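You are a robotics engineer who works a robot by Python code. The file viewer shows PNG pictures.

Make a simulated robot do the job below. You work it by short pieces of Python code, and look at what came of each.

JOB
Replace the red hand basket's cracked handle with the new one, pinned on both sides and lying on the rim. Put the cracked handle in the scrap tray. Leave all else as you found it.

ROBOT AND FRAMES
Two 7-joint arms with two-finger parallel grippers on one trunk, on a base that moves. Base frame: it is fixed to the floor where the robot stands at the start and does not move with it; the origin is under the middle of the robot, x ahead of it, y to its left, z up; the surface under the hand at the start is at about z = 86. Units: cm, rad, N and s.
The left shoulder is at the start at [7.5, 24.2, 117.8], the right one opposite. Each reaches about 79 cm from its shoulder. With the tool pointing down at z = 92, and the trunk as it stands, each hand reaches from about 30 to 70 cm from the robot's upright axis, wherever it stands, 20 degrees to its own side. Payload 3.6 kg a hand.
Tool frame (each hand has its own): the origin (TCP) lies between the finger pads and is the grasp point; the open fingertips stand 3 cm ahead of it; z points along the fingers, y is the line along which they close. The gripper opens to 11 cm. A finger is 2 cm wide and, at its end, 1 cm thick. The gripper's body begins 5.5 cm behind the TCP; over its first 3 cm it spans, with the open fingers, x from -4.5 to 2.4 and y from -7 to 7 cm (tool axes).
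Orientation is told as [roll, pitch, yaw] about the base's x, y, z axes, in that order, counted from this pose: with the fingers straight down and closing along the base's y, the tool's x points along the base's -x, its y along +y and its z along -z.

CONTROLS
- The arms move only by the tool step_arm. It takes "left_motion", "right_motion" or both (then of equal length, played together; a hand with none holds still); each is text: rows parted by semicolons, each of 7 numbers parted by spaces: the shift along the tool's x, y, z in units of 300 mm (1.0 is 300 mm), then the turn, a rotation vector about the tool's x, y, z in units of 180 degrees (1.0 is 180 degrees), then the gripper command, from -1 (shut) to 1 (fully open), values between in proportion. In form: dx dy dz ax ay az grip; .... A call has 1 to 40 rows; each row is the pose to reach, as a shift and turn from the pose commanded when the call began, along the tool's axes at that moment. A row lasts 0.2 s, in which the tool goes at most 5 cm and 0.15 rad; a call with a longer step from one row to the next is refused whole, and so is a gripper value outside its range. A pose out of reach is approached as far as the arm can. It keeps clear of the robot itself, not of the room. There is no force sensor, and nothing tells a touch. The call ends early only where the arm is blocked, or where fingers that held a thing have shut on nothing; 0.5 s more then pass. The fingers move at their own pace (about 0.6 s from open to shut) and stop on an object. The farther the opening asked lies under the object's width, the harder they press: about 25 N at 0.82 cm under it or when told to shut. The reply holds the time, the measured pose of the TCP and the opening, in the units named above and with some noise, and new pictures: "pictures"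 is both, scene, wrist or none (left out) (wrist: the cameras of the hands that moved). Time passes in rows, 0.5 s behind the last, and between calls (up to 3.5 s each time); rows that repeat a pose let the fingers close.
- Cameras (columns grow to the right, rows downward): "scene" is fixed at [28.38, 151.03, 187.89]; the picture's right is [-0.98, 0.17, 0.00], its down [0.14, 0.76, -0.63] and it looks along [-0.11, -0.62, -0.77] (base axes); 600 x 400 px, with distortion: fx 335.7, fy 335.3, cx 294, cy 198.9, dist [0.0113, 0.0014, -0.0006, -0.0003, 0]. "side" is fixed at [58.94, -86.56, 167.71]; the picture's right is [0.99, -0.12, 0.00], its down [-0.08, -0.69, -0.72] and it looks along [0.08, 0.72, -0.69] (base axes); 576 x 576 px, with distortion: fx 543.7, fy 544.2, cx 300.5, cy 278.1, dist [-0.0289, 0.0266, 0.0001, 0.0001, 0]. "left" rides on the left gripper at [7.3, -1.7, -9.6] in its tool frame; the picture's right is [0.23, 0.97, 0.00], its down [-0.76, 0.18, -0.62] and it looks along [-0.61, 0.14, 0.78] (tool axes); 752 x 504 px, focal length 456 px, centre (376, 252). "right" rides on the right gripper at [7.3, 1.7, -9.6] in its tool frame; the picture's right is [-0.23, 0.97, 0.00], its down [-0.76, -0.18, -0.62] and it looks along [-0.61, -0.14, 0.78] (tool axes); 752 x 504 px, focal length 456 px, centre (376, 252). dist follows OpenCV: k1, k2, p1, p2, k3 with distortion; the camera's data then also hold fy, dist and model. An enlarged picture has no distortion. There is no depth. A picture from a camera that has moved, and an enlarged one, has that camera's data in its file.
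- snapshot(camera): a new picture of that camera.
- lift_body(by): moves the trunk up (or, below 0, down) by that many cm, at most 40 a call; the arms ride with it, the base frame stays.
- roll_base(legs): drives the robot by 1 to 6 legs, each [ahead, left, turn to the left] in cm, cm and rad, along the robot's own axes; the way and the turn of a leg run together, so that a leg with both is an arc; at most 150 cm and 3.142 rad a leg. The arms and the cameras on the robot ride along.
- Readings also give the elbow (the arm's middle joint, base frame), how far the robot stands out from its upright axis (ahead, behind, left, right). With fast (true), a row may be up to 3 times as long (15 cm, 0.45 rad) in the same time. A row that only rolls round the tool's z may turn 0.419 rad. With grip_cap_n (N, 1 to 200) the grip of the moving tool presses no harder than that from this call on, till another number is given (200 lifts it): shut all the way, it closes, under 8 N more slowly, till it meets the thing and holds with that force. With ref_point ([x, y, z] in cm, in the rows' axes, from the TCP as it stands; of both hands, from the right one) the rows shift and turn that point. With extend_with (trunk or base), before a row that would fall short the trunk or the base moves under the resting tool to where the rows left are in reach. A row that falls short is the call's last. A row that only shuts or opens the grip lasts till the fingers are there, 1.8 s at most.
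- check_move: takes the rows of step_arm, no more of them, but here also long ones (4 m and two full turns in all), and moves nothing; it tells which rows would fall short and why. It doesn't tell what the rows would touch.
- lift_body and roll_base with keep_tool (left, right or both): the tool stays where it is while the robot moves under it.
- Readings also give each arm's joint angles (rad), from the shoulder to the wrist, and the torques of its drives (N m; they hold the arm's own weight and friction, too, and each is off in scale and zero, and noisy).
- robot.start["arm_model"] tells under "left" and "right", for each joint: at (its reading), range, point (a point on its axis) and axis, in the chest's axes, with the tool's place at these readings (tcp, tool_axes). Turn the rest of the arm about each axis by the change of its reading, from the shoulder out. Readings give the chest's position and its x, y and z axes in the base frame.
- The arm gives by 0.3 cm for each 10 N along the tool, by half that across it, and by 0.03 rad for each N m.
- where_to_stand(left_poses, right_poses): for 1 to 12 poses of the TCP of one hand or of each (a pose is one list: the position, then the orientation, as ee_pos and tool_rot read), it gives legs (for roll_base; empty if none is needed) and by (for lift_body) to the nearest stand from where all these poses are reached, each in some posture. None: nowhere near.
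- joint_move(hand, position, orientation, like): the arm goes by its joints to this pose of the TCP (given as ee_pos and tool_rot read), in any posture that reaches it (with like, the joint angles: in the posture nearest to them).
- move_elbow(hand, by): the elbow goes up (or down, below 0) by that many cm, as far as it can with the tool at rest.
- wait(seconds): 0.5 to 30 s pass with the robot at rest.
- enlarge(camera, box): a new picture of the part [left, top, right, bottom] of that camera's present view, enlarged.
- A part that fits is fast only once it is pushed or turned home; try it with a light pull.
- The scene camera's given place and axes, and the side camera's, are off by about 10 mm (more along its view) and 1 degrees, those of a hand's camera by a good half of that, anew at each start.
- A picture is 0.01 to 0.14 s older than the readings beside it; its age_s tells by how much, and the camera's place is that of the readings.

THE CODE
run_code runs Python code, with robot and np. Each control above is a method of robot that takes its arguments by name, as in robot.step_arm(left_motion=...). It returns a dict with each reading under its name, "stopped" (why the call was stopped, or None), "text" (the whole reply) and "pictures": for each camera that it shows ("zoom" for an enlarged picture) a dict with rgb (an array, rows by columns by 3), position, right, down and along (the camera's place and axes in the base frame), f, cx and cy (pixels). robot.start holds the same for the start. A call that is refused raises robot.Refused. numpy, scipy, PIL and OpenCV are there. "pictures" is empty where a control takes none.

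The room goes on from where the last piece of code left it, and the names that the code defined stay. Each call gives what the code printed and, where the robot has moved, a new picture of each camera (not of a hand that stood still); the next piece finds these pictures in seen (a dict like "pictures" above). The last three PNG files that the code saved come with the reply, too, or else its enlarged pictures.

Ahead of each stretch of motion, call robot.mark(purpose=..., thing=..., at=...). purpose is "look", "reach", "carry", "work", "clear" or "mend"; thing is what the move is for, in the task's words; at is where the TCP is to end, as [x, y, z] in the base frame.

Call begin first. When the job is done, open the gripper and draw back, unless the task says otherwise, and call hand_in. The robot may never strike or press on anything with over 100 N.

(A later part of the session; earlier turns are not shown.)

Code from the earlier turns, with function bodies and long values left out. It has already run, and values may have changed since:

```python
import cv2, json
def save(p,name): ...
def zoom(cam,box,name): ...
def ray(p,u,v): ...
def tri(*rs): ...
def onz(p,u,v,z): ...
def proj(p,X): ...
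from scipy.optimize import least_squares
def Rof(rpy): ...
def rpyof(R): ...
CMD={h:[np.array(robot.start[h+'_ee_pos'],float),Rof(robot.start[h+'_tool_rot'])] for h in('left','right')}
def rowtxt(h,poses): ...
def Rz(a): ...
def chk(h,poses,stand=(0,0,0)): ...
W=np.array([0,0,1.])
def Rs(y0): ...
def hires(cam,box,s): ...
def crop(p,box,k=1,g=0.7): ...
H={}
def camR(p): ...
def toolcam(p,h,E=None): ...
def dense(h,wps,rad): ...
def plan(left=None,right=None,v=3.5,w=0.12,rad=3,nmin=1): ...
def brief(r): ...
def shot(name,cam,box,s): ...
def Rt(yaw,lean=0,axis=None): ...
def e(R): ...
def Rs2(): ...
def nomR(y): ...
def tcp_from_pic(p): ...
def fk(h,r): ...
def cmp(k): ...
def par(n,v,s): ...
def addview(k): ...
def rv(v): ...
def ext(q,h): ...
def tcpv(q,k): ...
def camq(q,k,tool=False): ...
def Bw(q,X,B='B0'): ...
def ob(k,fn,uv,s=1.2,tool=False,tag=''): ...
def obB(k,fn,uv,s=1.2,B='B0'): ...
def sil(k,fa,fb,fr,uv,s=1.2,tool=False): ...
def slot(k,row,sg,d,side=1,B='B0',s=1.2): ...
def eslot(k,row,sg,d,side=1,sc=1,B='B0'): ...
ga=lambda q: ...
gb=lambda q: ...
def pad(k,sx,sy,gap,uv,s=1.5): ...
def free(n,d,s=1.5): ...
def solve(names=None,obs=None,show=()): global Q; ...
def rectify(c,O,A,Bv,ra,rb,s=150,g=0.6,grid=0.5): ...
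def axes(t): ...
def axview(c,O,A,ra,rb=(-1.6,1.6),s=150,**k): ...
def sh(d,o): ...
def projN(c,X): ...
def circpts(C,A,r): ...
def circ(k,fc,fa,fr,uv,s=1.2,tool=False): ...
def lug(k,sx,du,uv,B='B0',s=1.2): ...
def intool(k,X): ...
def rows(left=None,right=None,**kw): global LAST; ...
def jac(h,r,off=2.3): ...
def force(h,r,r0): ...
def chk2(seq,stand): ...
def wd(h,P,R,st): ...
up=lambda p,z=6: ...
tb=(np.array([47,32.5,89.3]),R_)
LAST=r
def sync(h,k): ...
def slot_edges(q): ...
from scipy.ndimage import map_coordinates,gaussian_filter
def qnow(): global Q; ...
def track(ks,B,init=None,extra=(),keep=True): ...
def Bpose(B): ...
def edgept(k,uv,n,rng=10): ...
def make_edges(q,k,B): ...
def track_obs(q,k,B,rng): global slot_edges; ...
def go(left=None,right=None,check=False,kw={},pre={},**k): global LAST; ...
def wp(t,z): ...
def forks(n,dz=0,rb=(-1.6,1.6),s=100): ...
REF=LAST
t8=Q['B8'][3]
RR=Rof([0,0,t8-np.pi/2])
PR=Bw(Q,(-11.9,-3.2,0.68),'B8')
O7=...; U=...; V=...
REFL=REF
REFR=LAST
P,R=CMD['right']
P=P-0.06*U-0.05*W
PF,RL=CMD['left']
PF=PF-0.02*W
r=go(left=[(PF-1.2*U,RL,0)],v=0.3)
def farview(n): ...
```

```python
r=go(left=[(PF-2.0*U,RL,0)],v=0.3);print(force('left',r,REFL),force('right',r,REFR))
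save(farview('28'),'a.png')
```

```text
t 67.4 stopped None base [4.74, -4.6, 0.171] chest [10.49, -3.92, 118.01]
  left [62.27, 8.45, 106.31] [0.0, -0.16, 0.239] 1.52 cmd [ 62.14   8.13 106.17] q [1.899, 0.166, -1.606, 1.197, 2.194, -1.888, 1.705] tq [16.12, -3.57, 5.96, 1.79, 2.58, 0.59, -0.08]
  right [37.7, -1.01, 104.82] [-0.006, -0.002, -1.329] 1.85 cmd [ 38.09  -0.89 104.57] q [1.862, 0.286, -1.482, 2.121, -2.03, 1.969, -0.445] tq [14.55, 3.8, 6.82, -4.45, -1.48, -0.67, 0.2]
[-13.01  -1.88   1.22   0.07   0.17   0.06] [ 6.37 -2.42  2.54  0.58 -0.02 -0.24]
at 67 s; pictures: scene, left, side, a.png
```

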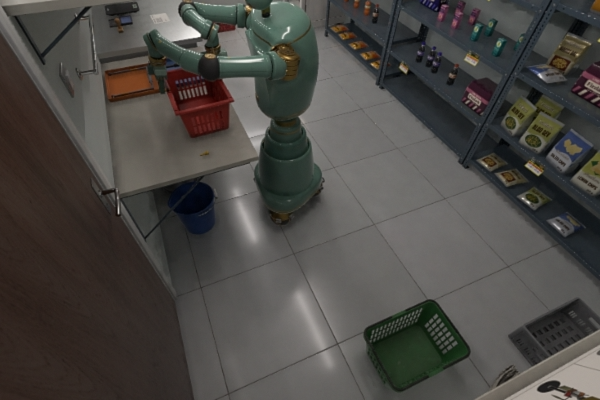

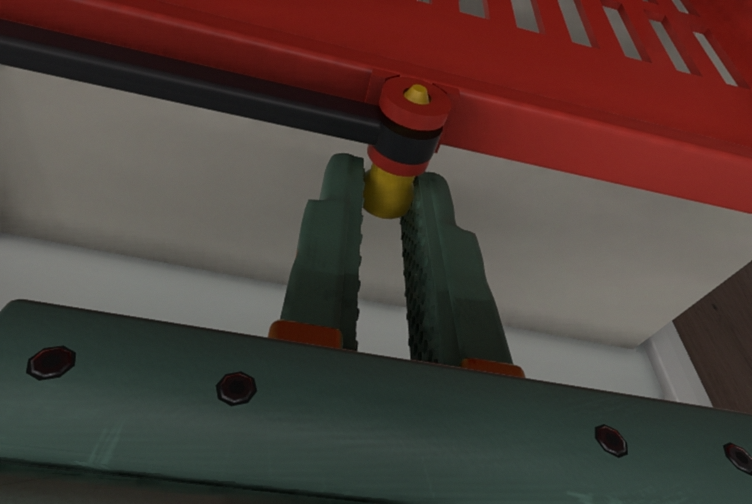

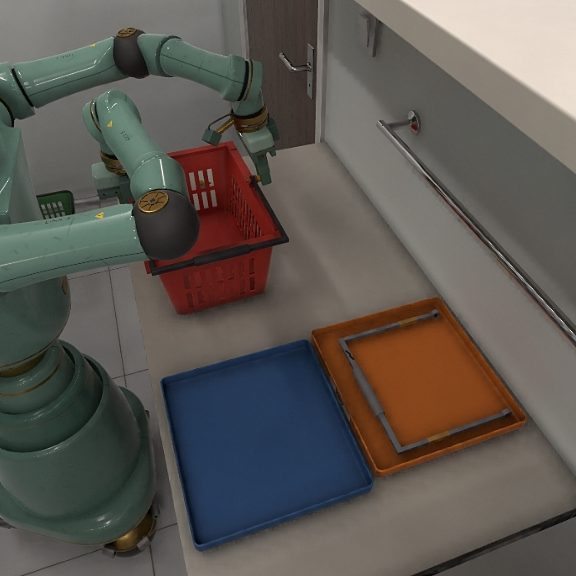

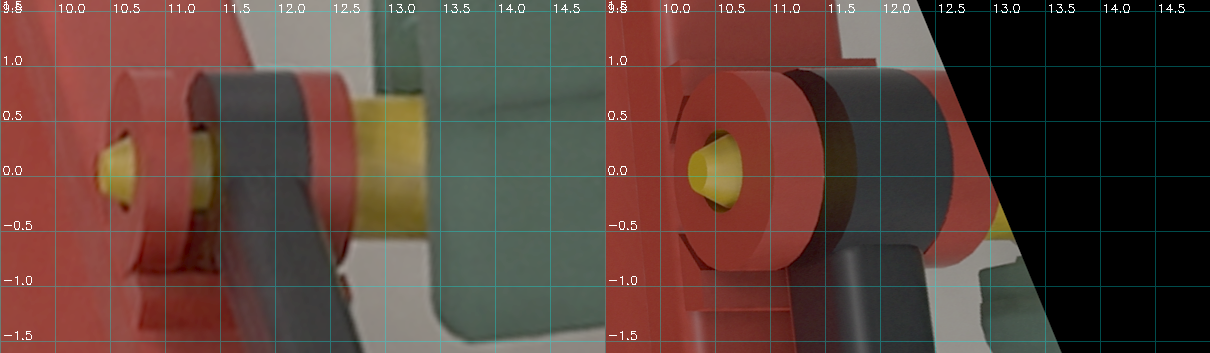

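```python
robot.mark(purpose='work',thing="far pin, light pull to check",at=(PF-1.3*U).tolist())
r=go(left=[(PF-1.3*U,RL,0)],v=0.3);print(force('left',r,REFL),force('right',r,REFR))
a=farview('29');shot('C29','scene',[190,143,220,167],6);shot('S29p','side',[190,170,220,200],6)
save(a,'a.png');save(np.hstack([crop(H['C29'],[0,0,180,144],3)['rgb'],crop(H['S29p'],[0,18,180,162],3)['rgb']]),'b.png')
```

```text
t 68.4 stopped None base [4.74, -4.6, 0.171] chest [10.46, -3.91, 118.02]
  left [62.49, 8.4, 106.29] [-0.002, -0.151, 0.235] 1.52 cmd [ 62.82   8.3  106.17] q [1.894, 0.152, -1.602, 1.164, 2.203, -1.894, 1.684] tq [16.4, -0.95, 5.75, -1.31, 0.47, 0.35, -0.13]
  right [37.78, -1.04, 104.83] [-0.006, 0.0, -1.336] 1.85 cmd [ 38.09  -0.89 104.57] q [1.861, 0.286, -1.482, 2.114, -2.032, 1.967, -0.445] tq [13.88, 1.85, 6.83, -3.07, -0.44, -0.2, 0.0]
[-0.28 -2.31 -0.09  0.02  0.35  0.  ] [ 1.29 -1.6   3.27  0.27 -0.04 -0.06]
at 68 s; pictures: scene, left, side, a.png, b.png
```

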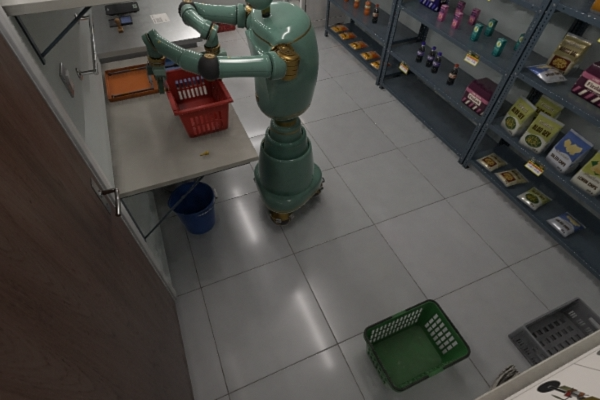

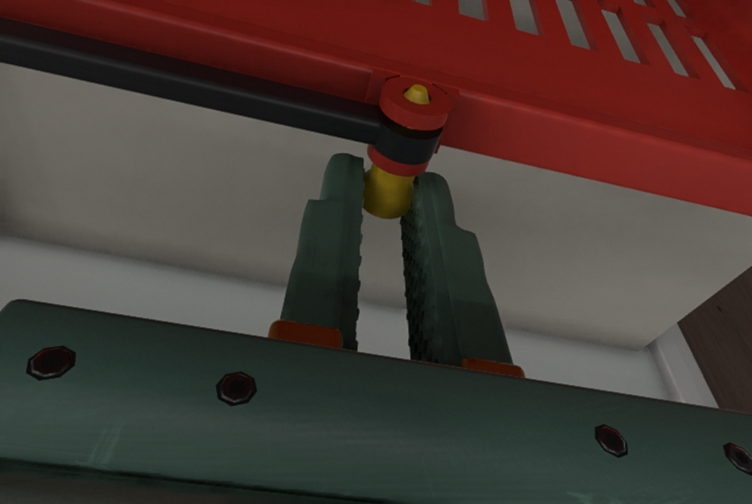

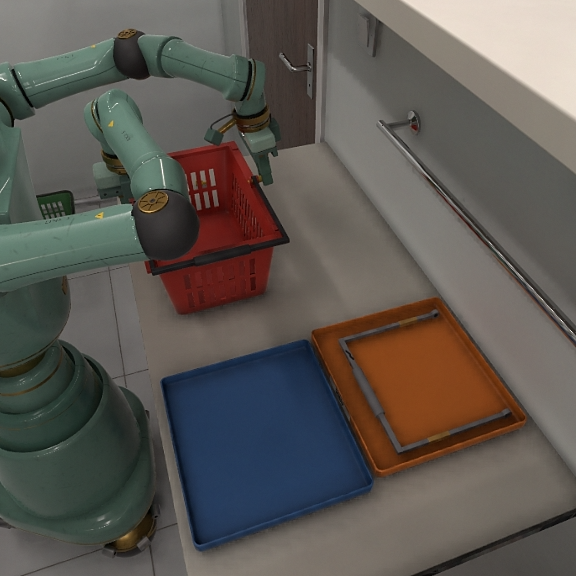

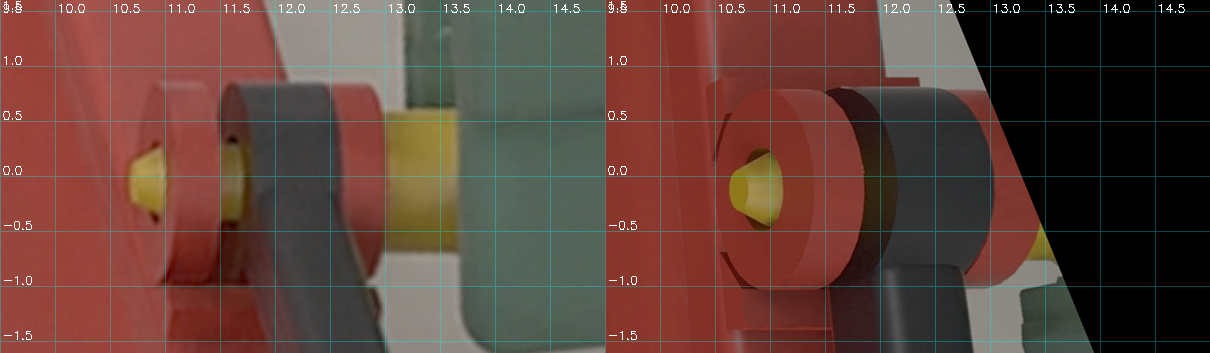

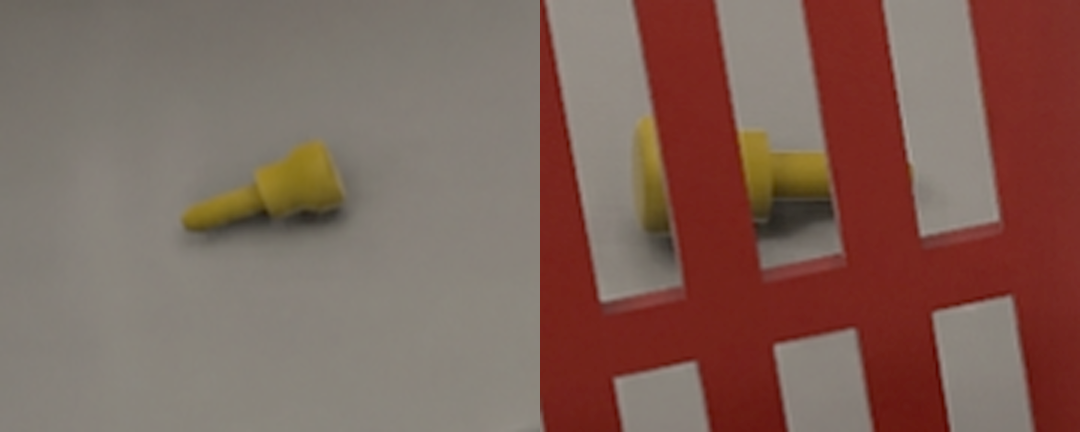

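```python
r=go(left=[(PF-0.97*U,RL,0)],v=0.25);print(force('left',r,REFL),force('right',r,REFR));save(farview('30'),'a.png')
PROF=[(0,0.68),(0.05,0.78),(0.17,0.847),(0.72,0.847),(1.0,0.64),(1.82,0.64),(1.821,0.33),(3.65,0.33),(3.97,0.17)]
def pindir(y,p): return np.array([np.cos(y)*np.cos(p),np.sin(y)*np.cos(p),-np.sin(p)])
def pin_contour(k,step=6):
    im=gaussian_filter(H[k]['rgb'].astype(float),(.7,.7,0));Rr,G,Bl=im.transpose(2,0,1)
    yel=((G-Bl)/(G+Bl+1)>.4)&(Rr>G*.95)&(Rr<G*1.7)
    from scipy.ndimage import label,binary_dilation,binary_erosion,binary_opening
    yel=binary_opening(yel,iterations=2)
    bad=binary_dilation(binary_opening(((Rr-G)/(Rr+G+1)>.35)|((G-Rr)/(Rr+G+1)>.07),iterations=1),iterations=4)
    cs,_=cv2.findContours(yel.astype(np.uint8),cv2.RETR_EXTERNAL,cv2.CHAIN_APPROX_NONE)
    p=np.vstack([c[:,0] for c in cs if cv2.contourArea(c)>60]);p=p[~bad[p[:,1],p[:,0]]];return p[::step]+.5
def pin_sd(c,E,A,p):
    cir=[projN(c,circpts(E+s*A,A,r_)[::3]) for s,r_ in PROF];d=np.full(len(p),1e9)
    for a,b in zip(cir,cir[1:]):
        X=np.vstack([a,b]);h=X[cv2.convexHull(X.astype(np.float32),returnPoints=False)[:,0]];t=np.roll(h,-1,0)-h;L=np.linalg.norm(t,axis=1);m=L>1e-3;n=np.c_[t[m,1],-t[m,0]]/L[m,None];h=h[m]
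        n*=np.sign(((h-h.mean(0))*n).sum(1))[:,None];d=np.minimum(d,(p@n.T-(h*n).sum(1)).max(1))
    return d
def fitpin(ks,x0,prior=None):
    ps=[pin_contour(k,6 if H[k]['cam'] in CMD else 2) for k in ks];cs=[camq(Q,k) for k in ks]
    def res(x):
        out=[]
        for i,(c,p) in enumerate(zip(cs,ps)):
            o=x[5+3*i:8+3*i];out+=[(pin_sd(c,x[:3],pindir(x[3],x[4]),p+(o[:2] if i else 0))-o[2])/.8,o/[2.5,2.5,.5]]
        if prior: out.append(prior(x))
        return np.concatenate(out)
    s=least_squares(res,np.r_[x0,np.zeros(3*len(ks))],diff_step=None,x_scale='jac');s=least_squares(res,s.x,loss='cauchy',f_scale=1.5,x_scale='jac')
    print(ks,[len(p) for p in ps],s.x.round(3),'sd',np.sqrt(np.diag(np.linalg.inv(s.jac.T@s.jac)))[:5].round(3),'med',np.median(abs(s.fun)).round(2));return s.x[:5]
x0=np.array([45.8,33.3,86.9,0.15,0.18])
xa=fitpin(['L12'],x0);xb=fitpin(['S29p','C29'],xa);XP=fitpin(['L12','S29p','C29'],xa)
```

```text
t 69.3 stopped None base [4.75, -4.6, 0.171] chest [10.49, -3.92, 118.01]
  left [62.79, 8.23, 106.2] [-0.005, -0.142, 0.237] 1.52 cmd [ 63.14   8.38 106.17] q [1.892, 0.141, -1.6, 1.138, 2.208, -1.897, 1.67] tq [18.39, 1.65, 5.54, -3.42, -1.17, -0.02, -0.19]
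  right [38.15, -1.03, 104.69] [-0.003, 0.0, -1.34] 1.85 cmd [ 38.09  -0.89 104.57] q [1.862, 0.286, -1.484, 2.11, -2.037, 1.967, -0.445] tq [14.37, 0.27, 6.73, -1.72, 0.59, 0.08, -0.19]
[ 7.77 -0.99  1.26 -0.02  0.34 -0.06] [-3.52 -0.93  4.43  0.08 -0.07  0.13]
['L12'] [107] [45.797 33.444 86.898  0.144  0.154  0.     0.    -5.752] sd [0.036 0.025 0.07  0.002 0.006] med 1.37
['S29p', 'C29'] [36, 57] [45.897 33.637 86.95   0.114  0.195  0.     0.    -1.455  0.714 -0.471
 -1.225] sd [0.02  0.142 0.094 0.013 0.01 ] med 0.45
['L12', 'S29p', 'C29'] [107, 36, 57] [45.788 33.437 86.918  0.145  0.157  0.    -0.    -5.784 -2.263  0.867
 -1.523  1.923 -2.353 -1.097] sd [0.032 0.022 0.062 0.002 0.005] med 0.72
at 69 s; pictures: scene, side, a.png
```

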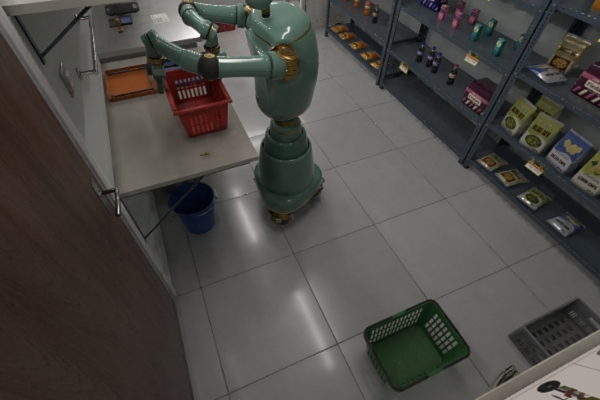

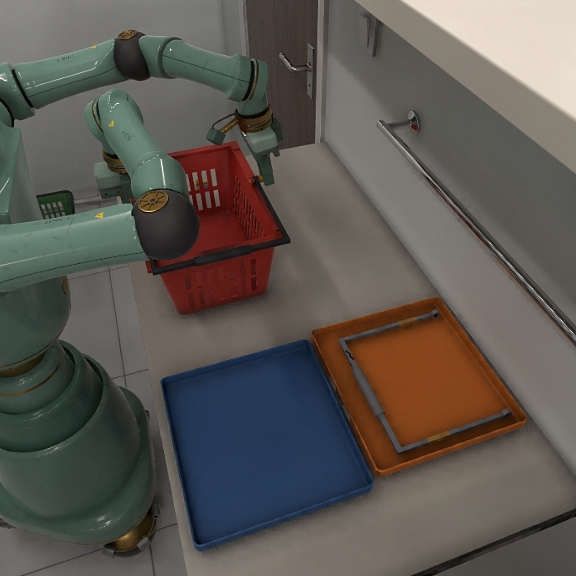

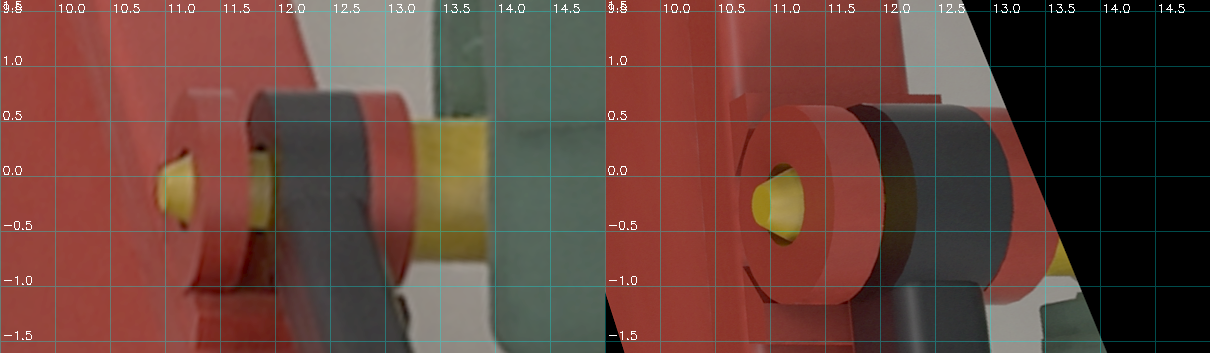

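```python
from scipy.ndimage import binary_dilation,binary_opening
def pin_contour(k,step=6):
    im=gaussian_filter(H[k]['rgb'].astype(float),(.7,.7,0));Rr,G,Bl=im.transpose(2,0,1)
    yel=binary_opening(((G-Bl)/(G+Bl+1)>(.14 if H[k]['cam'] in CMD else .22))&(Rr>G*.98)&(Rr<G*1.7),iterations=2)
    bad=binary_dilation(binary_opening(((Rr-G)/(Rr+G+1)>.35)|((G-Rr)/(Rr+G+1)>.07),iterations=1),iterations=4)
    cs,_=cv2.findContours(yel.astype(np.uint8),cv2.RETR_EXTERNAL,cv2.CHAIN_APPROX_NONE)
    p=np.vstack([c[:,0] for c in cs if cv2.contourArea(c)>(3000 if H[k]['cam'] in CMD else 60)]);p=p[~bad[p[:,1],p[:,0]]]
    if H[k]['cam'] in CMD: p=p[p[:,1]-H[k]['cy']<170]
    return p[::step]+.5
xa=fitpin(['L12'],x0);xb=fitpin(['S29p','C29'],xa);XP=fitpin(['L12','S29p','C29'],xa)
save(axview(camq(Q,'L12'),XP[:3],pindir(*XP[3:]),(-1.5,5),s=130),'a.png')
t9=Q['B9'][3]
for ln in(0,-.1):
  for un in(-17.2,-18):
    Rr_=Rt(t9,ln);Pn=Bw(Q,(un,0,0),'B9')-2.4*Rr_[:,2];rf=(Bw(Q,(12,-3.2,.7),'B9'),Rof([0,0,t9-np.pi/2]))
    print(ln,un,chk2([(up(tb,21),up(rf)),(tb,rf),(up(tb,21),rf),((Pn+4*W,Rr_),rf),((Pn,Rr_),rf)],(0,0,0))[:130])
```

```text
['L12'] [109] [45.884 33.476 86.827  0.147  0.177  0.     0.    -0.233] sd [0.026 0.018 0.05  0.002 0.004] med 0.72
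['S29p', 'C29'] [44, 61] [ 4.5987e+01  3.3638e+01  8.6851e+01  1.3600e-01  1.7400e-01 -0.0000e+00
 -0.0000e+00 -4.4700e-01  8.7900e-01  4.8000e-02 -1.3000e-01] sd [0.019 0.159 0.108 0.014 0.011] med 0.39
['L12', 'S29p', 'C29'] [109, 44, 61] [45.894 33.483 86.807  0.147  0.176 -0.    -0.    -0.157 -2.168  2.861
 -0.503  2.23  -0.815 -0.128] sd [0.024 0.016 0.045 0.002 0.003] med 0.54
0 -17.2 left hand would fall short: row 5 (row 5: the arm would meet the robot's body; short by 0.5 cm and 0.0 rad; the last pose is in re
0 -18 left hand would fall short: row 5 (row 5: the arm would meet the robot's body; short by 1.5 cm and 0.0 rad; the last pose is in re
-0.1 -17.2 every row is in reach
-0.1 -18 every row is in reach
at 69 s; pictures: scene, side, a.png
```

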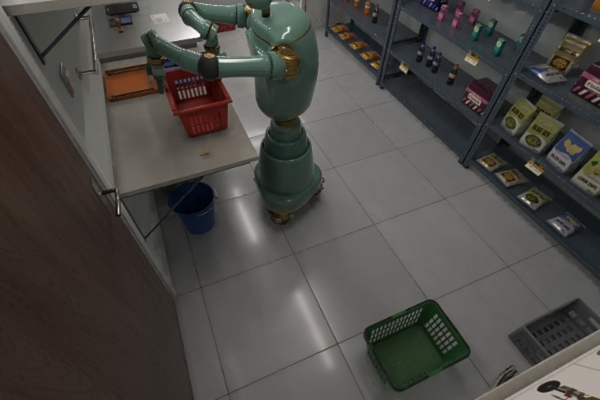

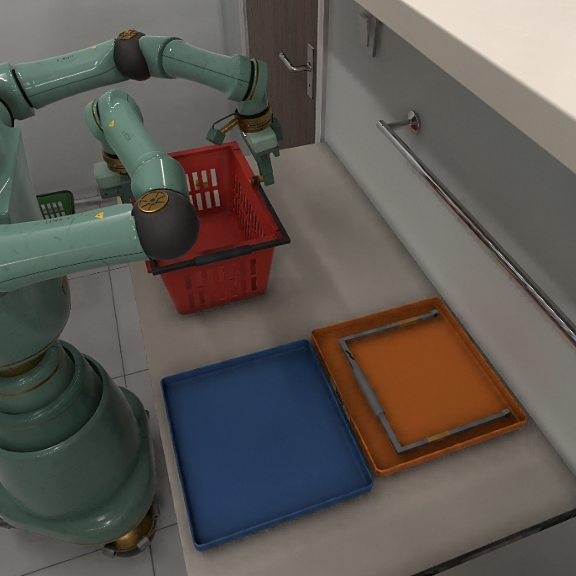

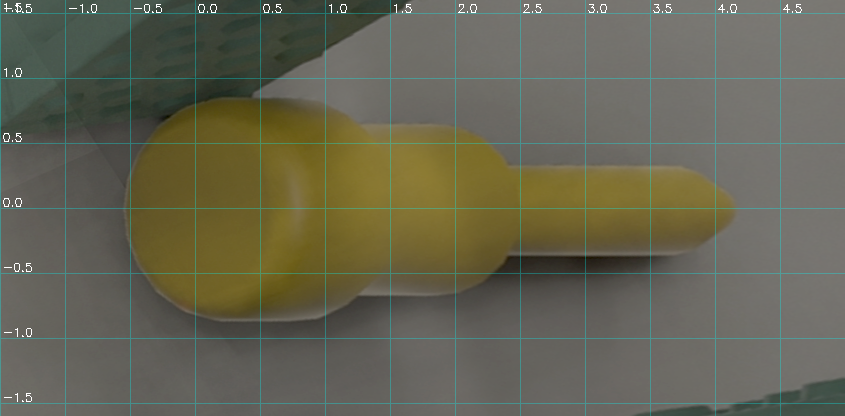

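```python
P,R=CMD['left'];P=P-0.25*U;Pr,Rr_=CMD['right']
robot.mark(purpose='clear',thing="far pin",at=(P+4*W).tolist())
r=rows(left=[(P,R,1.2),(P,R,3.1)],right=[(Pr,Rr_,0),(Pr,Rr_,0)])
Ap=pindir(*XP[3:]);Up,Vp=axes(XP[3]);RP=Rt(XP[3],-0.256,Vp);PP=XP[:3]+0.42*Ap-2.43*RP[:,2]+np.array([0.15,0.02,0.06])
RR=Rof([0,0,t9-np.pi/2]);PR=Bw(Q,(12.05,-3.3,0.65),'B9')
robot.mark(purpose='reach',thing="near pin",at=PP.tolist())
r=go(left=[(P+4.8*W,R,3.2),(np.r_[PP[:2],110]+5*U,Rt(.2,-.1),3.0),(PP+4*W,RP,3.0),(PP+0.5*W,RP,3.0)],right=[(Pr+5*W,RR,3.5),(PR+5*W,RR,3.5),(PR,RR,3.5)],pre={'right':(3,3.5)},v=3.4,rad=2.2)
if r:
    shot('L31','left',[240,130,480,330],3);shot('R31','right',[0,0,520,380],3);shot('C31','scene',[160,70,215,115],6);cmp('L31');cmp('R31')
    track(['R31','C31'],'B10',Q['B9']);O7,U,V=Bpose('B10')
    print(intool('R31',Bw(Q,(12,-3.2,-1.4),'B10')),tcpv(Q,'R31')[1].T@U)
    X2=fitpin(['L31'],XP);print(intool('L31',X2[:3]+.42*pindir(*X2[3:])),tcpv(Q,'L31')[1].T@pindir(*X2[3:]))
    save(np.vstack([axview(camq(Q,'R31'),O7,U,(9.5,16),s=100),axview(camq(Q,'L31'),X2[:3],pindir(*X2[3:]),(-1.5,5),s=100)]),'a.png')
```

```text
t 69.8 stopped None base [4.75, -4.6, 0.169] chest [10.52, -3.93, 118.01]
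  left [62.82, 8.48, 106.3] [-0.003, -0.144, 0.233] 3.07 cmd [ 62.9    8.32 106.17] q [1.894, 0.147, -1.6, 1.145, 2.206, -1.899, 1.672] tq [16.9, 1.46, 5.49, -1.31, -0.16, 0.14, -0.22]
  right [38.0, -0.85, 104.75] [0.0, 0.0, -1.334] 1.85 cmd [ 38.09  -0.89 104.57] q [1.864, 0.286, -1.484, 2.115, -2.037, 1.967, -0.443] tq [13.87, 0.83, 6.68, -1.85, 0.03, -0.12, -0.01]
t 74.7 stopped None base [4.74, -4.6, 0.171] chest [10.5, -3.91, 118.0]
  left [46.95, 33.78, 89.57] [0.001, 0.253, 0.147] 3.07 cmd [47.06 33.65 89.64] q [1.552, 0.897, -1.623, 1.58, 2.241, -1.932, 1.285] tq [14.35, 1.68, 6.01, 0.05, 0.27, -0.01, -0.2]
  right [61.22, 4.77, 104.72] [-0.002, -0.002, -1.336] 3.46 cmd [ 61.35   4.68 104.59] q [1.92, 0.026, -1.712, 1.007, -1.946, 1.901, -1.281] tq [19.01, 1.52, 5.48, -2.6, -0.1, -0.07, 0.04]
L31 pic [46.93 33.83 89.65] [-0.0007  0.2543  0.145 ] read [46.95, 33.78, 89.57] [0.001, 0.253, 0.147] fk [46.78 33.7  89.78] [0.0019 0.2534 0.1445] cmd [47.06 33.65 89.64]
R31 pic [ 61.12   4.72 104.71] [-0.002  -0.0035 -1.3367] read [61.22, 4.77, 104.72] [-0.002, -0.002, -1.336] fk [ 61.15   4.63 104.78] [-4.0000e-04 -2.4000e-03 -1.3369e+00] cmd [ 61.35   4.68 104.59]
['R31 edges 59', 'C31 edges 46']
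B10 [ 48.9356   4.99   103.9354   0.2351] +- [0.036 0.04  0.001 0.002]
v_R31 [ 0.2467 -0.0105 -0.1     0.0018 -0.0005  0.0006] +- [0.031 0.044 0.028 0.001 0.001 0.001]
rms 0.7010425074614824
[-0.02560084 -0.02027322  2.0736596 ] [ 4.08735904e-04  9.99999298e-01 -1.11226191e-03]
['L31'] [131] [45.909 33.569 86.845  0.145  0.189 -0.     0.    -0.122] sd [0.011 0.009 0.05  0.001 0.005] med 0.63
[-0.11442782 -0.10733623  2.95059763] [-9.97835891e-01 -1.52865942e-04 -6.57534130e-02]
at 75 s; pictures: scene, right, left, side, a.png
```

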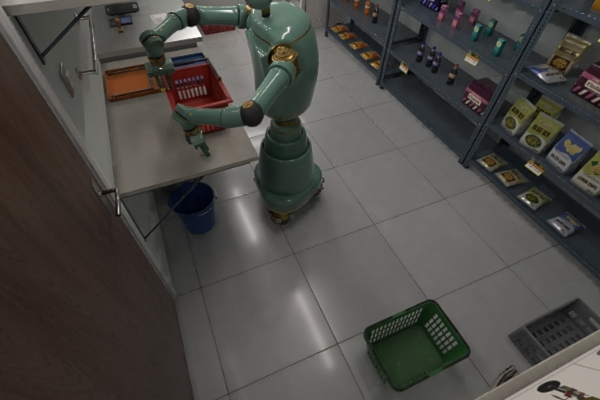

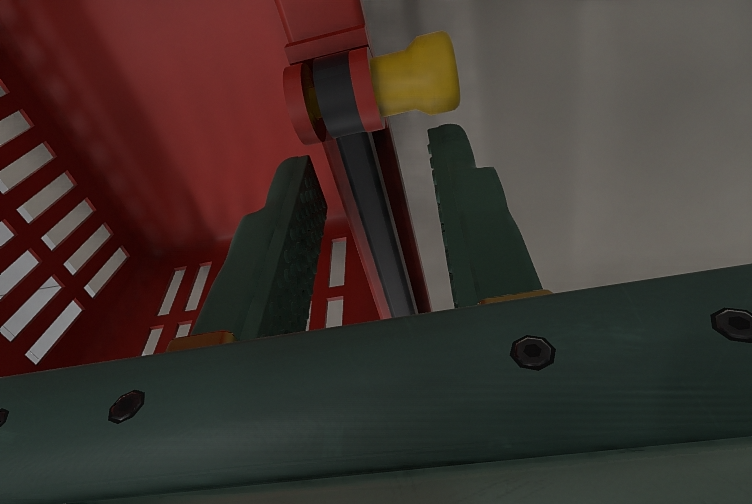

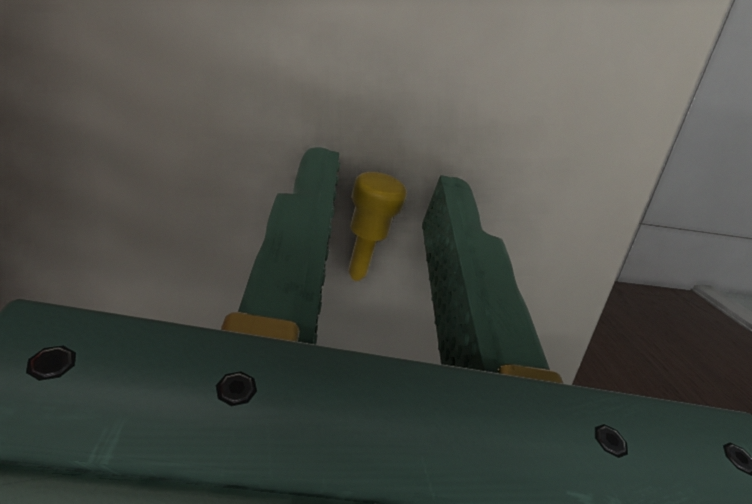

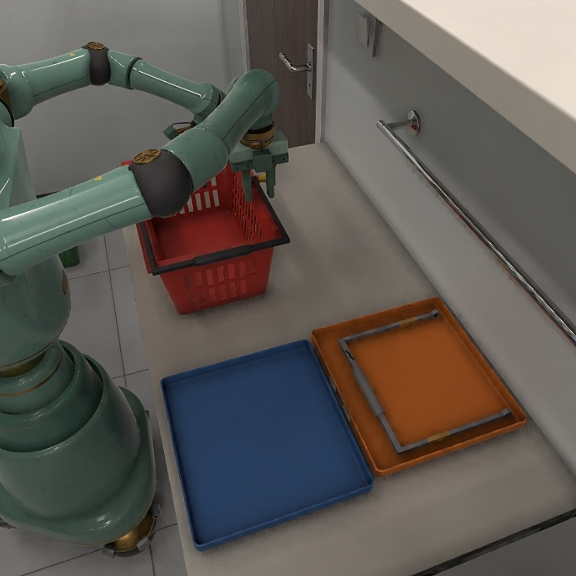

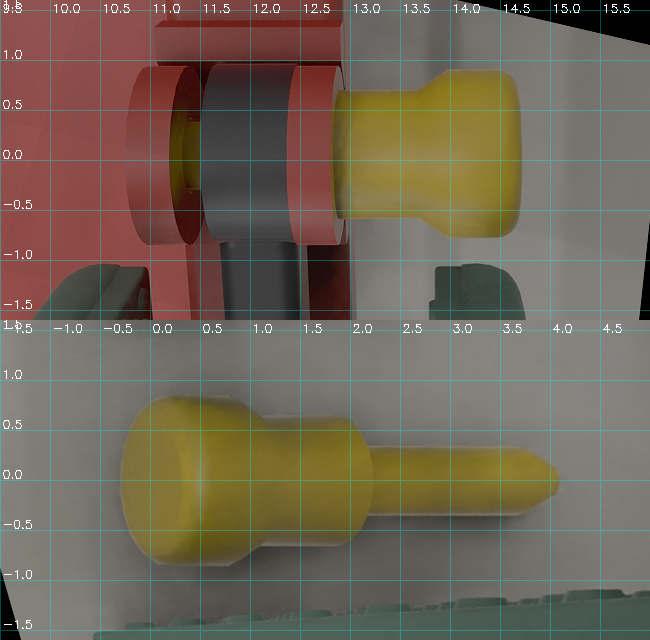

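```python
REF=REFR=LAST;P,R=CMD['left'];P2=P+R@np.array([-0.05,-0.11,0.52]);Pr,Rr_=CMD['right'];Pr=Pr-0.09*U
r=rows(left=[((P+P2)/2,R,2.7),(P2,R,2.2),(P2,R,1.75),(P2,R,0)],right=[(Pr,Rr_,3.1),(Pr,Rr_,2.7),(Pr,Rr_,2.3),(Pr,Rr_,0)]);print([force(h,r,REF) for h in CMD])
shot('L32','left',[240,130,480,330],3);shot('C32','scene',[185,138,220,167],6)
save(np.hstack([crop(H['L32'],[100,0,650,522],1,.6)['rgb'],crop(H['C32'],[0,0,210,174],3)['rgb']]),'a.png')
X3=fitpin(['L32','C32'],X2);print(intool('L32',X3[:3]+.42*pindir(*X3[3:])),tcpv(Q,'L32')[1].T@pindir(*X3[3:]))
```

```text
t 76.3 stopped None base [4.74, -4.6, 0.171] chest [10.49, -3.91, 118.0]
  left [46.93, 33.71, 89.17] [0.0, 0.257, 0.144] 1.55 cmd [47.   33.53 89.13] q [1.539, 0.894, -1.623, 1.574, 2.231, -1.922, 1.279] tq [13.79, 0.87, 5.84, -0.18, 0.26, 0.02, -0.21]
  right [61.12, 4.63, 104.61] [-0.002, -0.002, -1.334] 1.89 cmd [ 61.26   4.66 104.59] q [1.92, 0.031, -1.71, 1.016, -1.944, 1.901, -1.279] tq [19.32, 1.78, 5.94, -2.88, -0.14, -0.06, 0.05]
[array([ 1.24, -0.82, -1.55,  0.1 ,  0.2 , -0.04]), array([ 0.42, -0.17,  1.19,  0.05,  0.07, -0.02])]
['L32', 'C32'] [63, 26] [ 4.5873e+01  3.3469e+01  8.6933e+01  1.6500e-01  2.0800e-01  0.0000e+00
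  0.0000e+00  2.8000e-02  2.8700e-01 -3.5500e-01  1.0100e-01] sd [0.016 0.015 0.065 0.003 0.007] med 0.36
[-0.04331329 -0.03227487  2.32397567] [-0.99864307  0.01861043 -0.0486381 ]
at 76 s; pictures: scene, right, left, side, a.png
```

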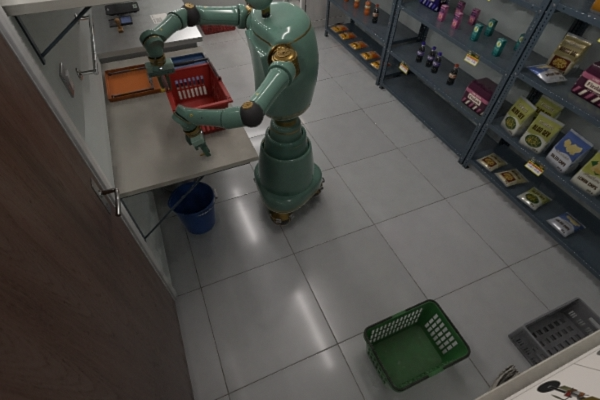

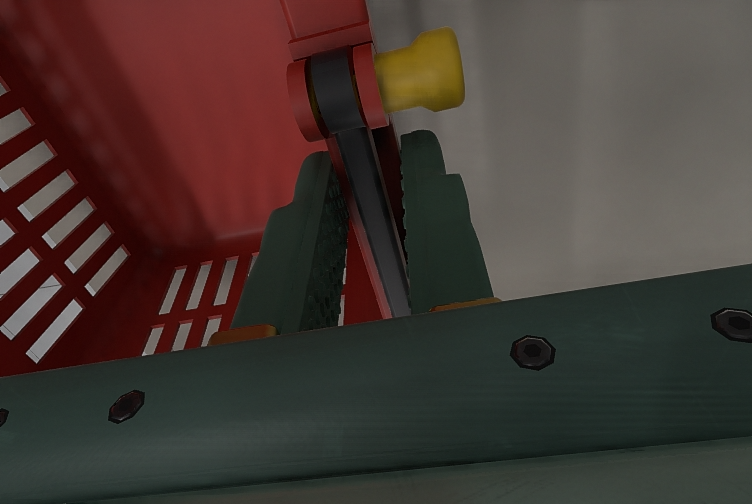

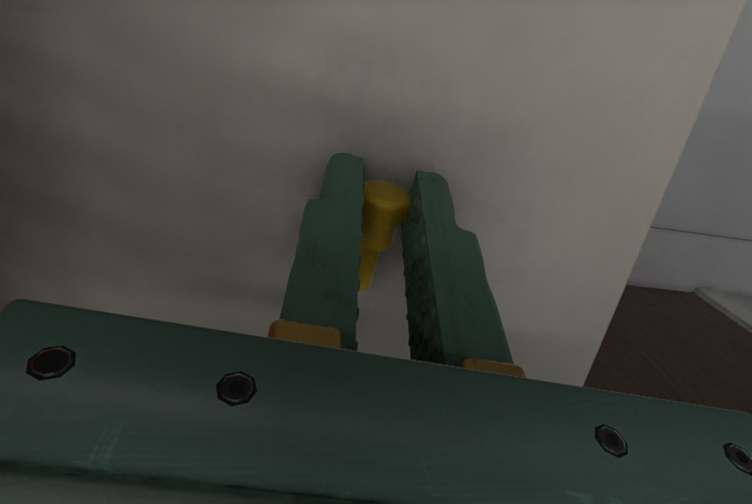

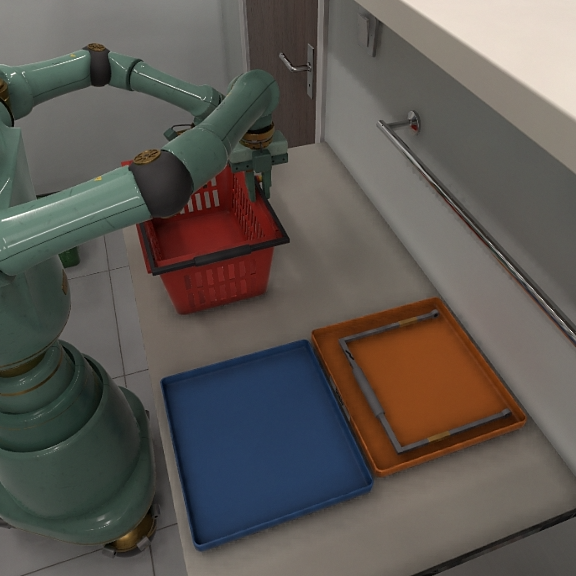

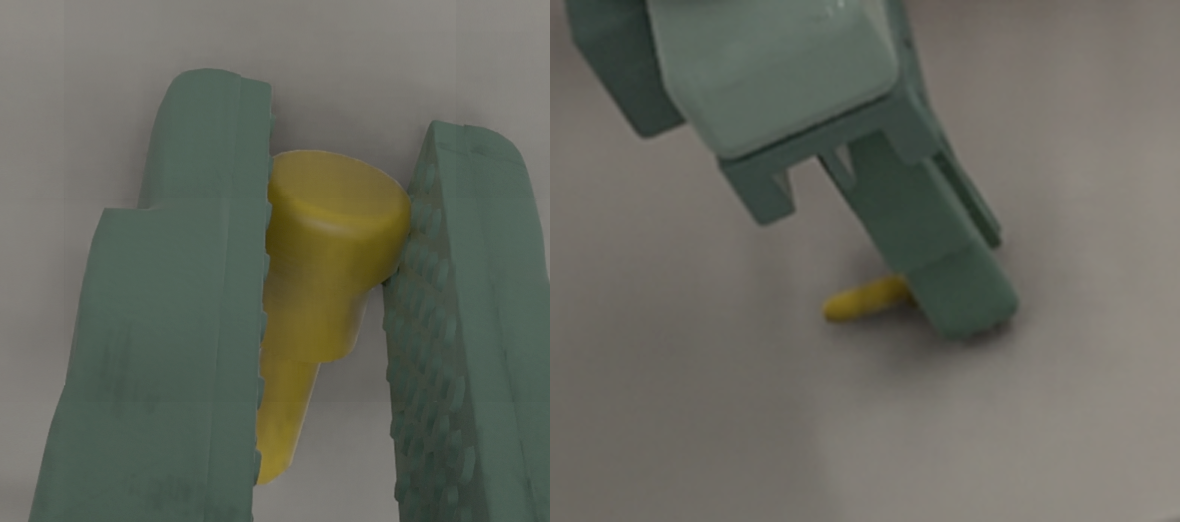

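```python
t10=Q['B10'][3];hp_=np.array([-0.08,0,2.4]);RI=Rt(t10-0.008,-0.075);PI=Bw(Q,(-17.25,0,0),'B10')-RI@hp_+np.array([0.05,-0.1,0]);P,R=CMD['left']
robot.mark(purpose='carry',thing="near pin, to the near fork",at=PI.tolist())
r=go(left=[(P+4*W,R,0),(np.r_[P[:2],110.2]-2*U,Rt(t10,-.12),0),(PI+3.8*W-0.3*U+1.5*V,RI,0),(PI,RI,0)],v=3.2,rad=2.5)
def nearview(n,ra=(-18.5,-10),s=110):
    shot('L'+n,'left',[280,150,460,350],3);shot('C'+n,'scene',[205,62,240,92],6);shot('S'+n,'side',[100,180,155,230],6)
    return np.vstack([axview(camq(Q,'L'+n),O7,U,ra,s=s,g=.5),axview(camq(Q,'C'+n),O7,U,ra,s=s),axview(camq(Q,'S'+n),O7,U,ra,s=s)])
if r:
    save(nearview('33'),'a.png');cmp('L33')
```

```text
t 81.1 stopped None base [4.74, -4.59, 0.171] chest [10.5, -3.93, 118.02]
  left [32.13, 0.99, 106.4] [-0.004, 0.079, 0.23] 1.55 cmd [ 32.31   0.9  106.33] q [2.135, 0.25, -1.627, 2.203, 2.475, -1.609, 2.433] tq [11.26, 1.42, 4.97, -2.84, -0.02, 0.23, -0.19]
  right [61.15, 4.62, 104.61] [-0.002, -0.002, -1.334] 1.89 cmd [ 61.26   4.66 104.59] q [1.92, 0.03, -1.712, 1.014, -1.944, 1.901, -1.279] tq [19.77, 2.33, 5.95, -2.45, -0.1, -0.09, 0.07]
L33 pic [ 32.27   0.88 106.4 ] [-0.0026  0.0769  0.2309] read [32.13, 0.99, 106.4] [-0.004, 0.079, 0.23] fk [ 32.08   0.91 106.49] [-0.0025  0.0774  0.2296] cmd [ 32.31   0.9  106.33]
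at 81 s; pictures: scene, left, side, a.png
```

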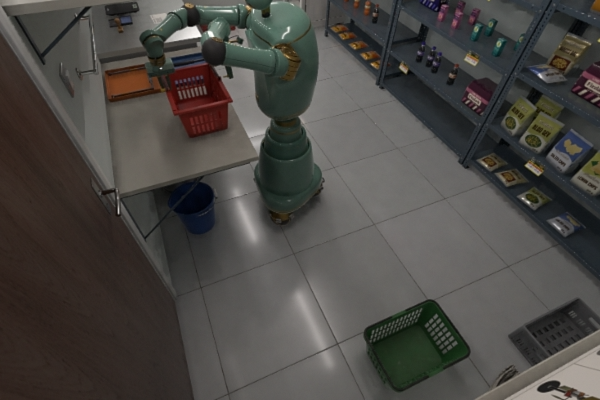

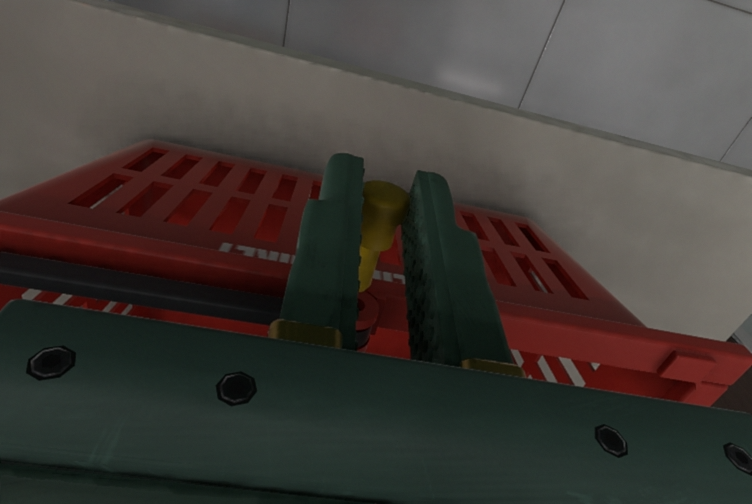

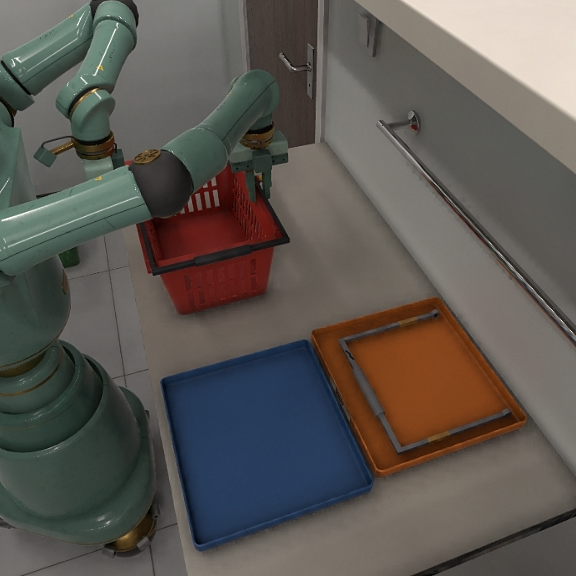

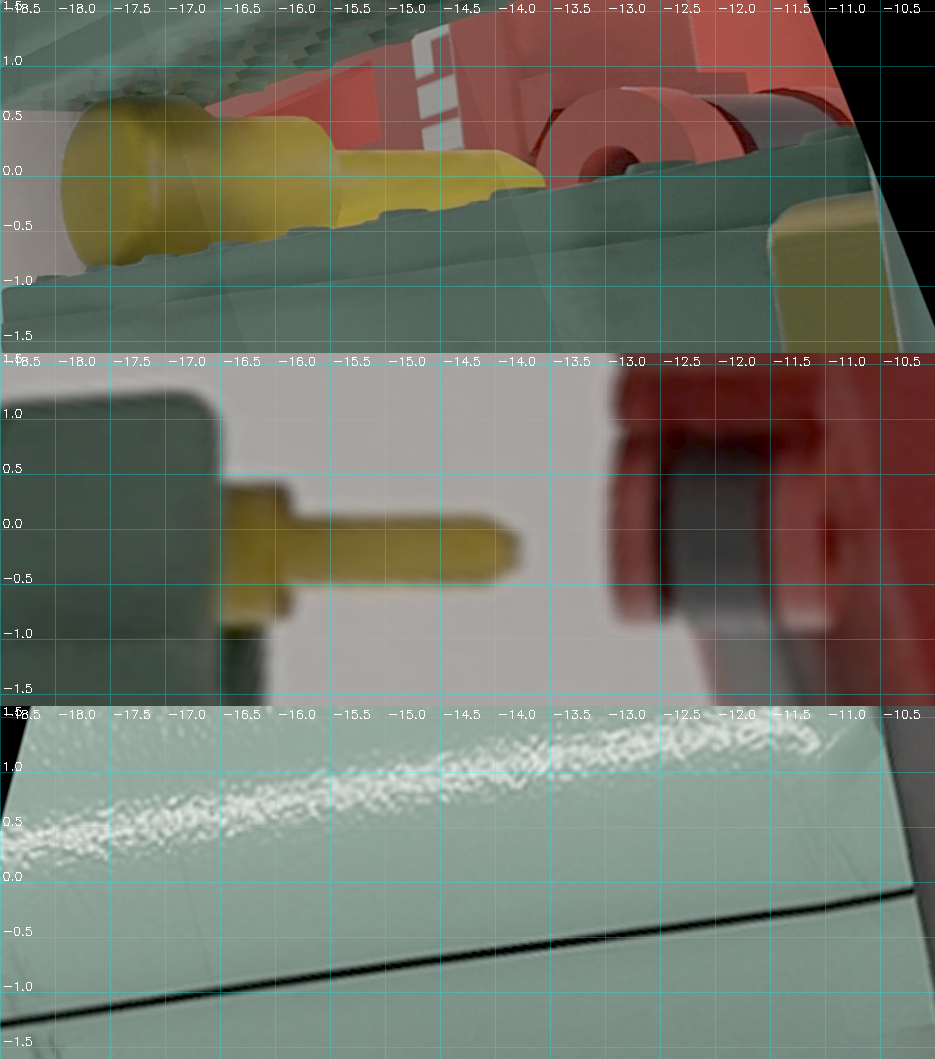

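```python
REFL=LAST;REFR=LAST;P,RI=CMD['left'];PI=P-0.19*W+0.03*V
robot.mark(purpose='work',thing="near pin, through the new handle's eye",at=(PI+3.1*U).tolist())
r=go(left=[(PI+0.65*U,RI,0)],v=0.3);print(force('left',r,REFL))
def nearview(n,ra=(-17,-10),s=110):
    shot('L'+n,'left',[280,150,460,350],3);shot('C'+n,'scene',[205,62,240,92],6)
    return np.vstack([axview(camq(Q,'L'+n),O7,U,ra,s=s,g=.5),axview(camq(Q,'C'+n),O7,U,ra,s=s)])
save(nearview('34'),'a.png')
```

```text
t 82.1 stopped None base [4.75, -4.6, 0.171] chest [10.5, -3.92, 118.02]
  left [32.74, 1.27, 106.19] [-0.004, 0.079, 0.228] 1.55 cmd [ 32.93   1.08 106.14] q [2.126, 0.258, -1.635, 2.192, 2.466, -1.614, 2.416] tq [11.51, 1.92, 5.13, -2.66, 0.03, 0.12, -0.16]
  right [61.15, 4.62, 104.61] [-0.002, -0.002, -1.334] 1.89 cmd [ 61.26   4.66 104.59] q [1.92, 0.03, -1.712, 1.014, -1.944, 1.901, -1.279] tq [19.66, 1.46, 5.46, -2.89, 0.01, 0.07, -0.14]
[-0.09  1.51  1.28 -0.1  -0.05  0.03]
at 82 s; pictures: scene, left, side, a.png
```

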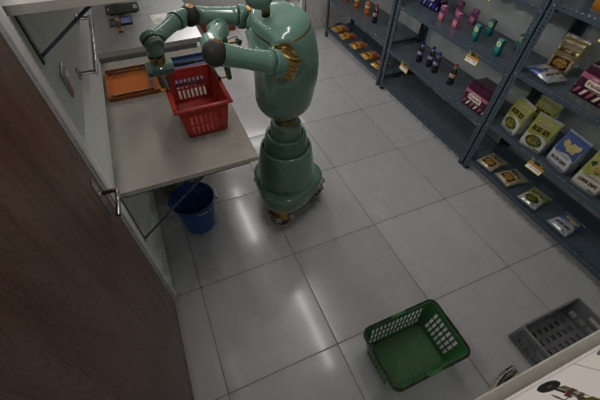

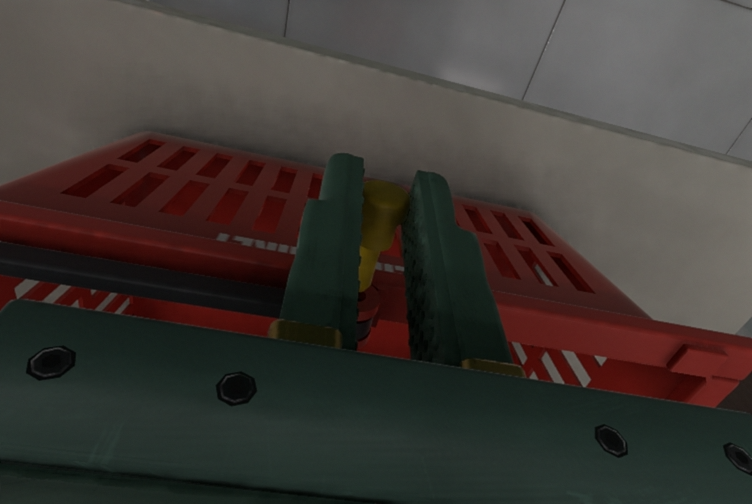

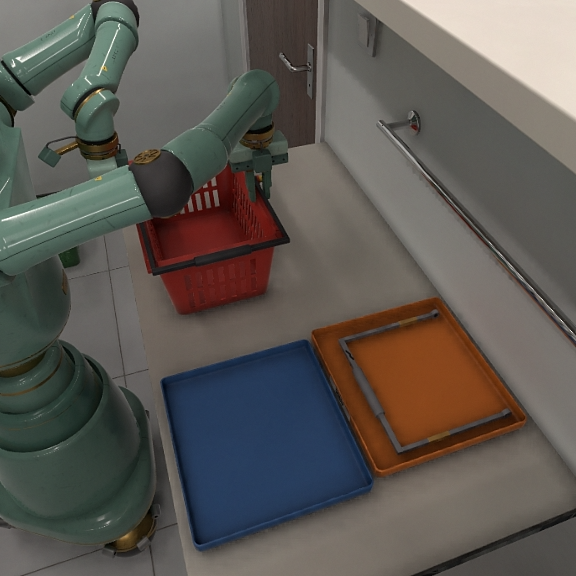

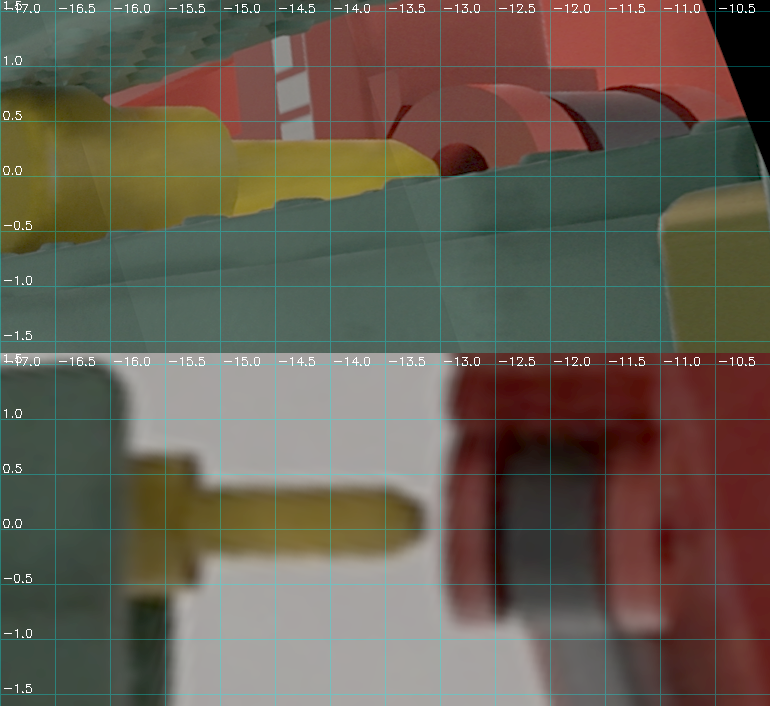

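```python
PI=CMD['left'][0]-0.07*V
r=go(left=[(PI+0.2*U,RI,0),(PI+1.7*U,RI,0)],v=0.35,rad=.1);print(force('left',r,REFL),force('right',r,REFR))
save(nearview('35'),'a.png')
```

```text
t 83.7 stopped None base [4.75, -4.59, 0.171] chest [10.52, -3.92, 117.97]
  left [34.39, 1.49, 106.26] [-0.004, 0.08, 0.23] 1.55 cmd [ 34.6    1.4  106.14] q [2.103, 0.274, -1.632, 2.149, 2.475, -1.655, 2.384] tq [12.4, 2.36, 4.87, -3.85, -0.67, -0.18, -0.22]
  right [61.29, 4.66, 104.66] [-0.002, -0.002, -1.336] 1.89 cmd [ 61.26   4.66 104.59] q [1.92, 0.03, -1.712, 1.011, -1.946, 1.901, -1.279] tq [19.59, 0.34, 5.81, -2.31, 0.32, 0.45, -0.08]
[ 3.51  0.2   1.01 -0.04  0.03 -0.01] [-1.46  1.17  0.33 -0.34  0.3   0.11]
at 84 s; pictures: scene, left, side, a.png
```

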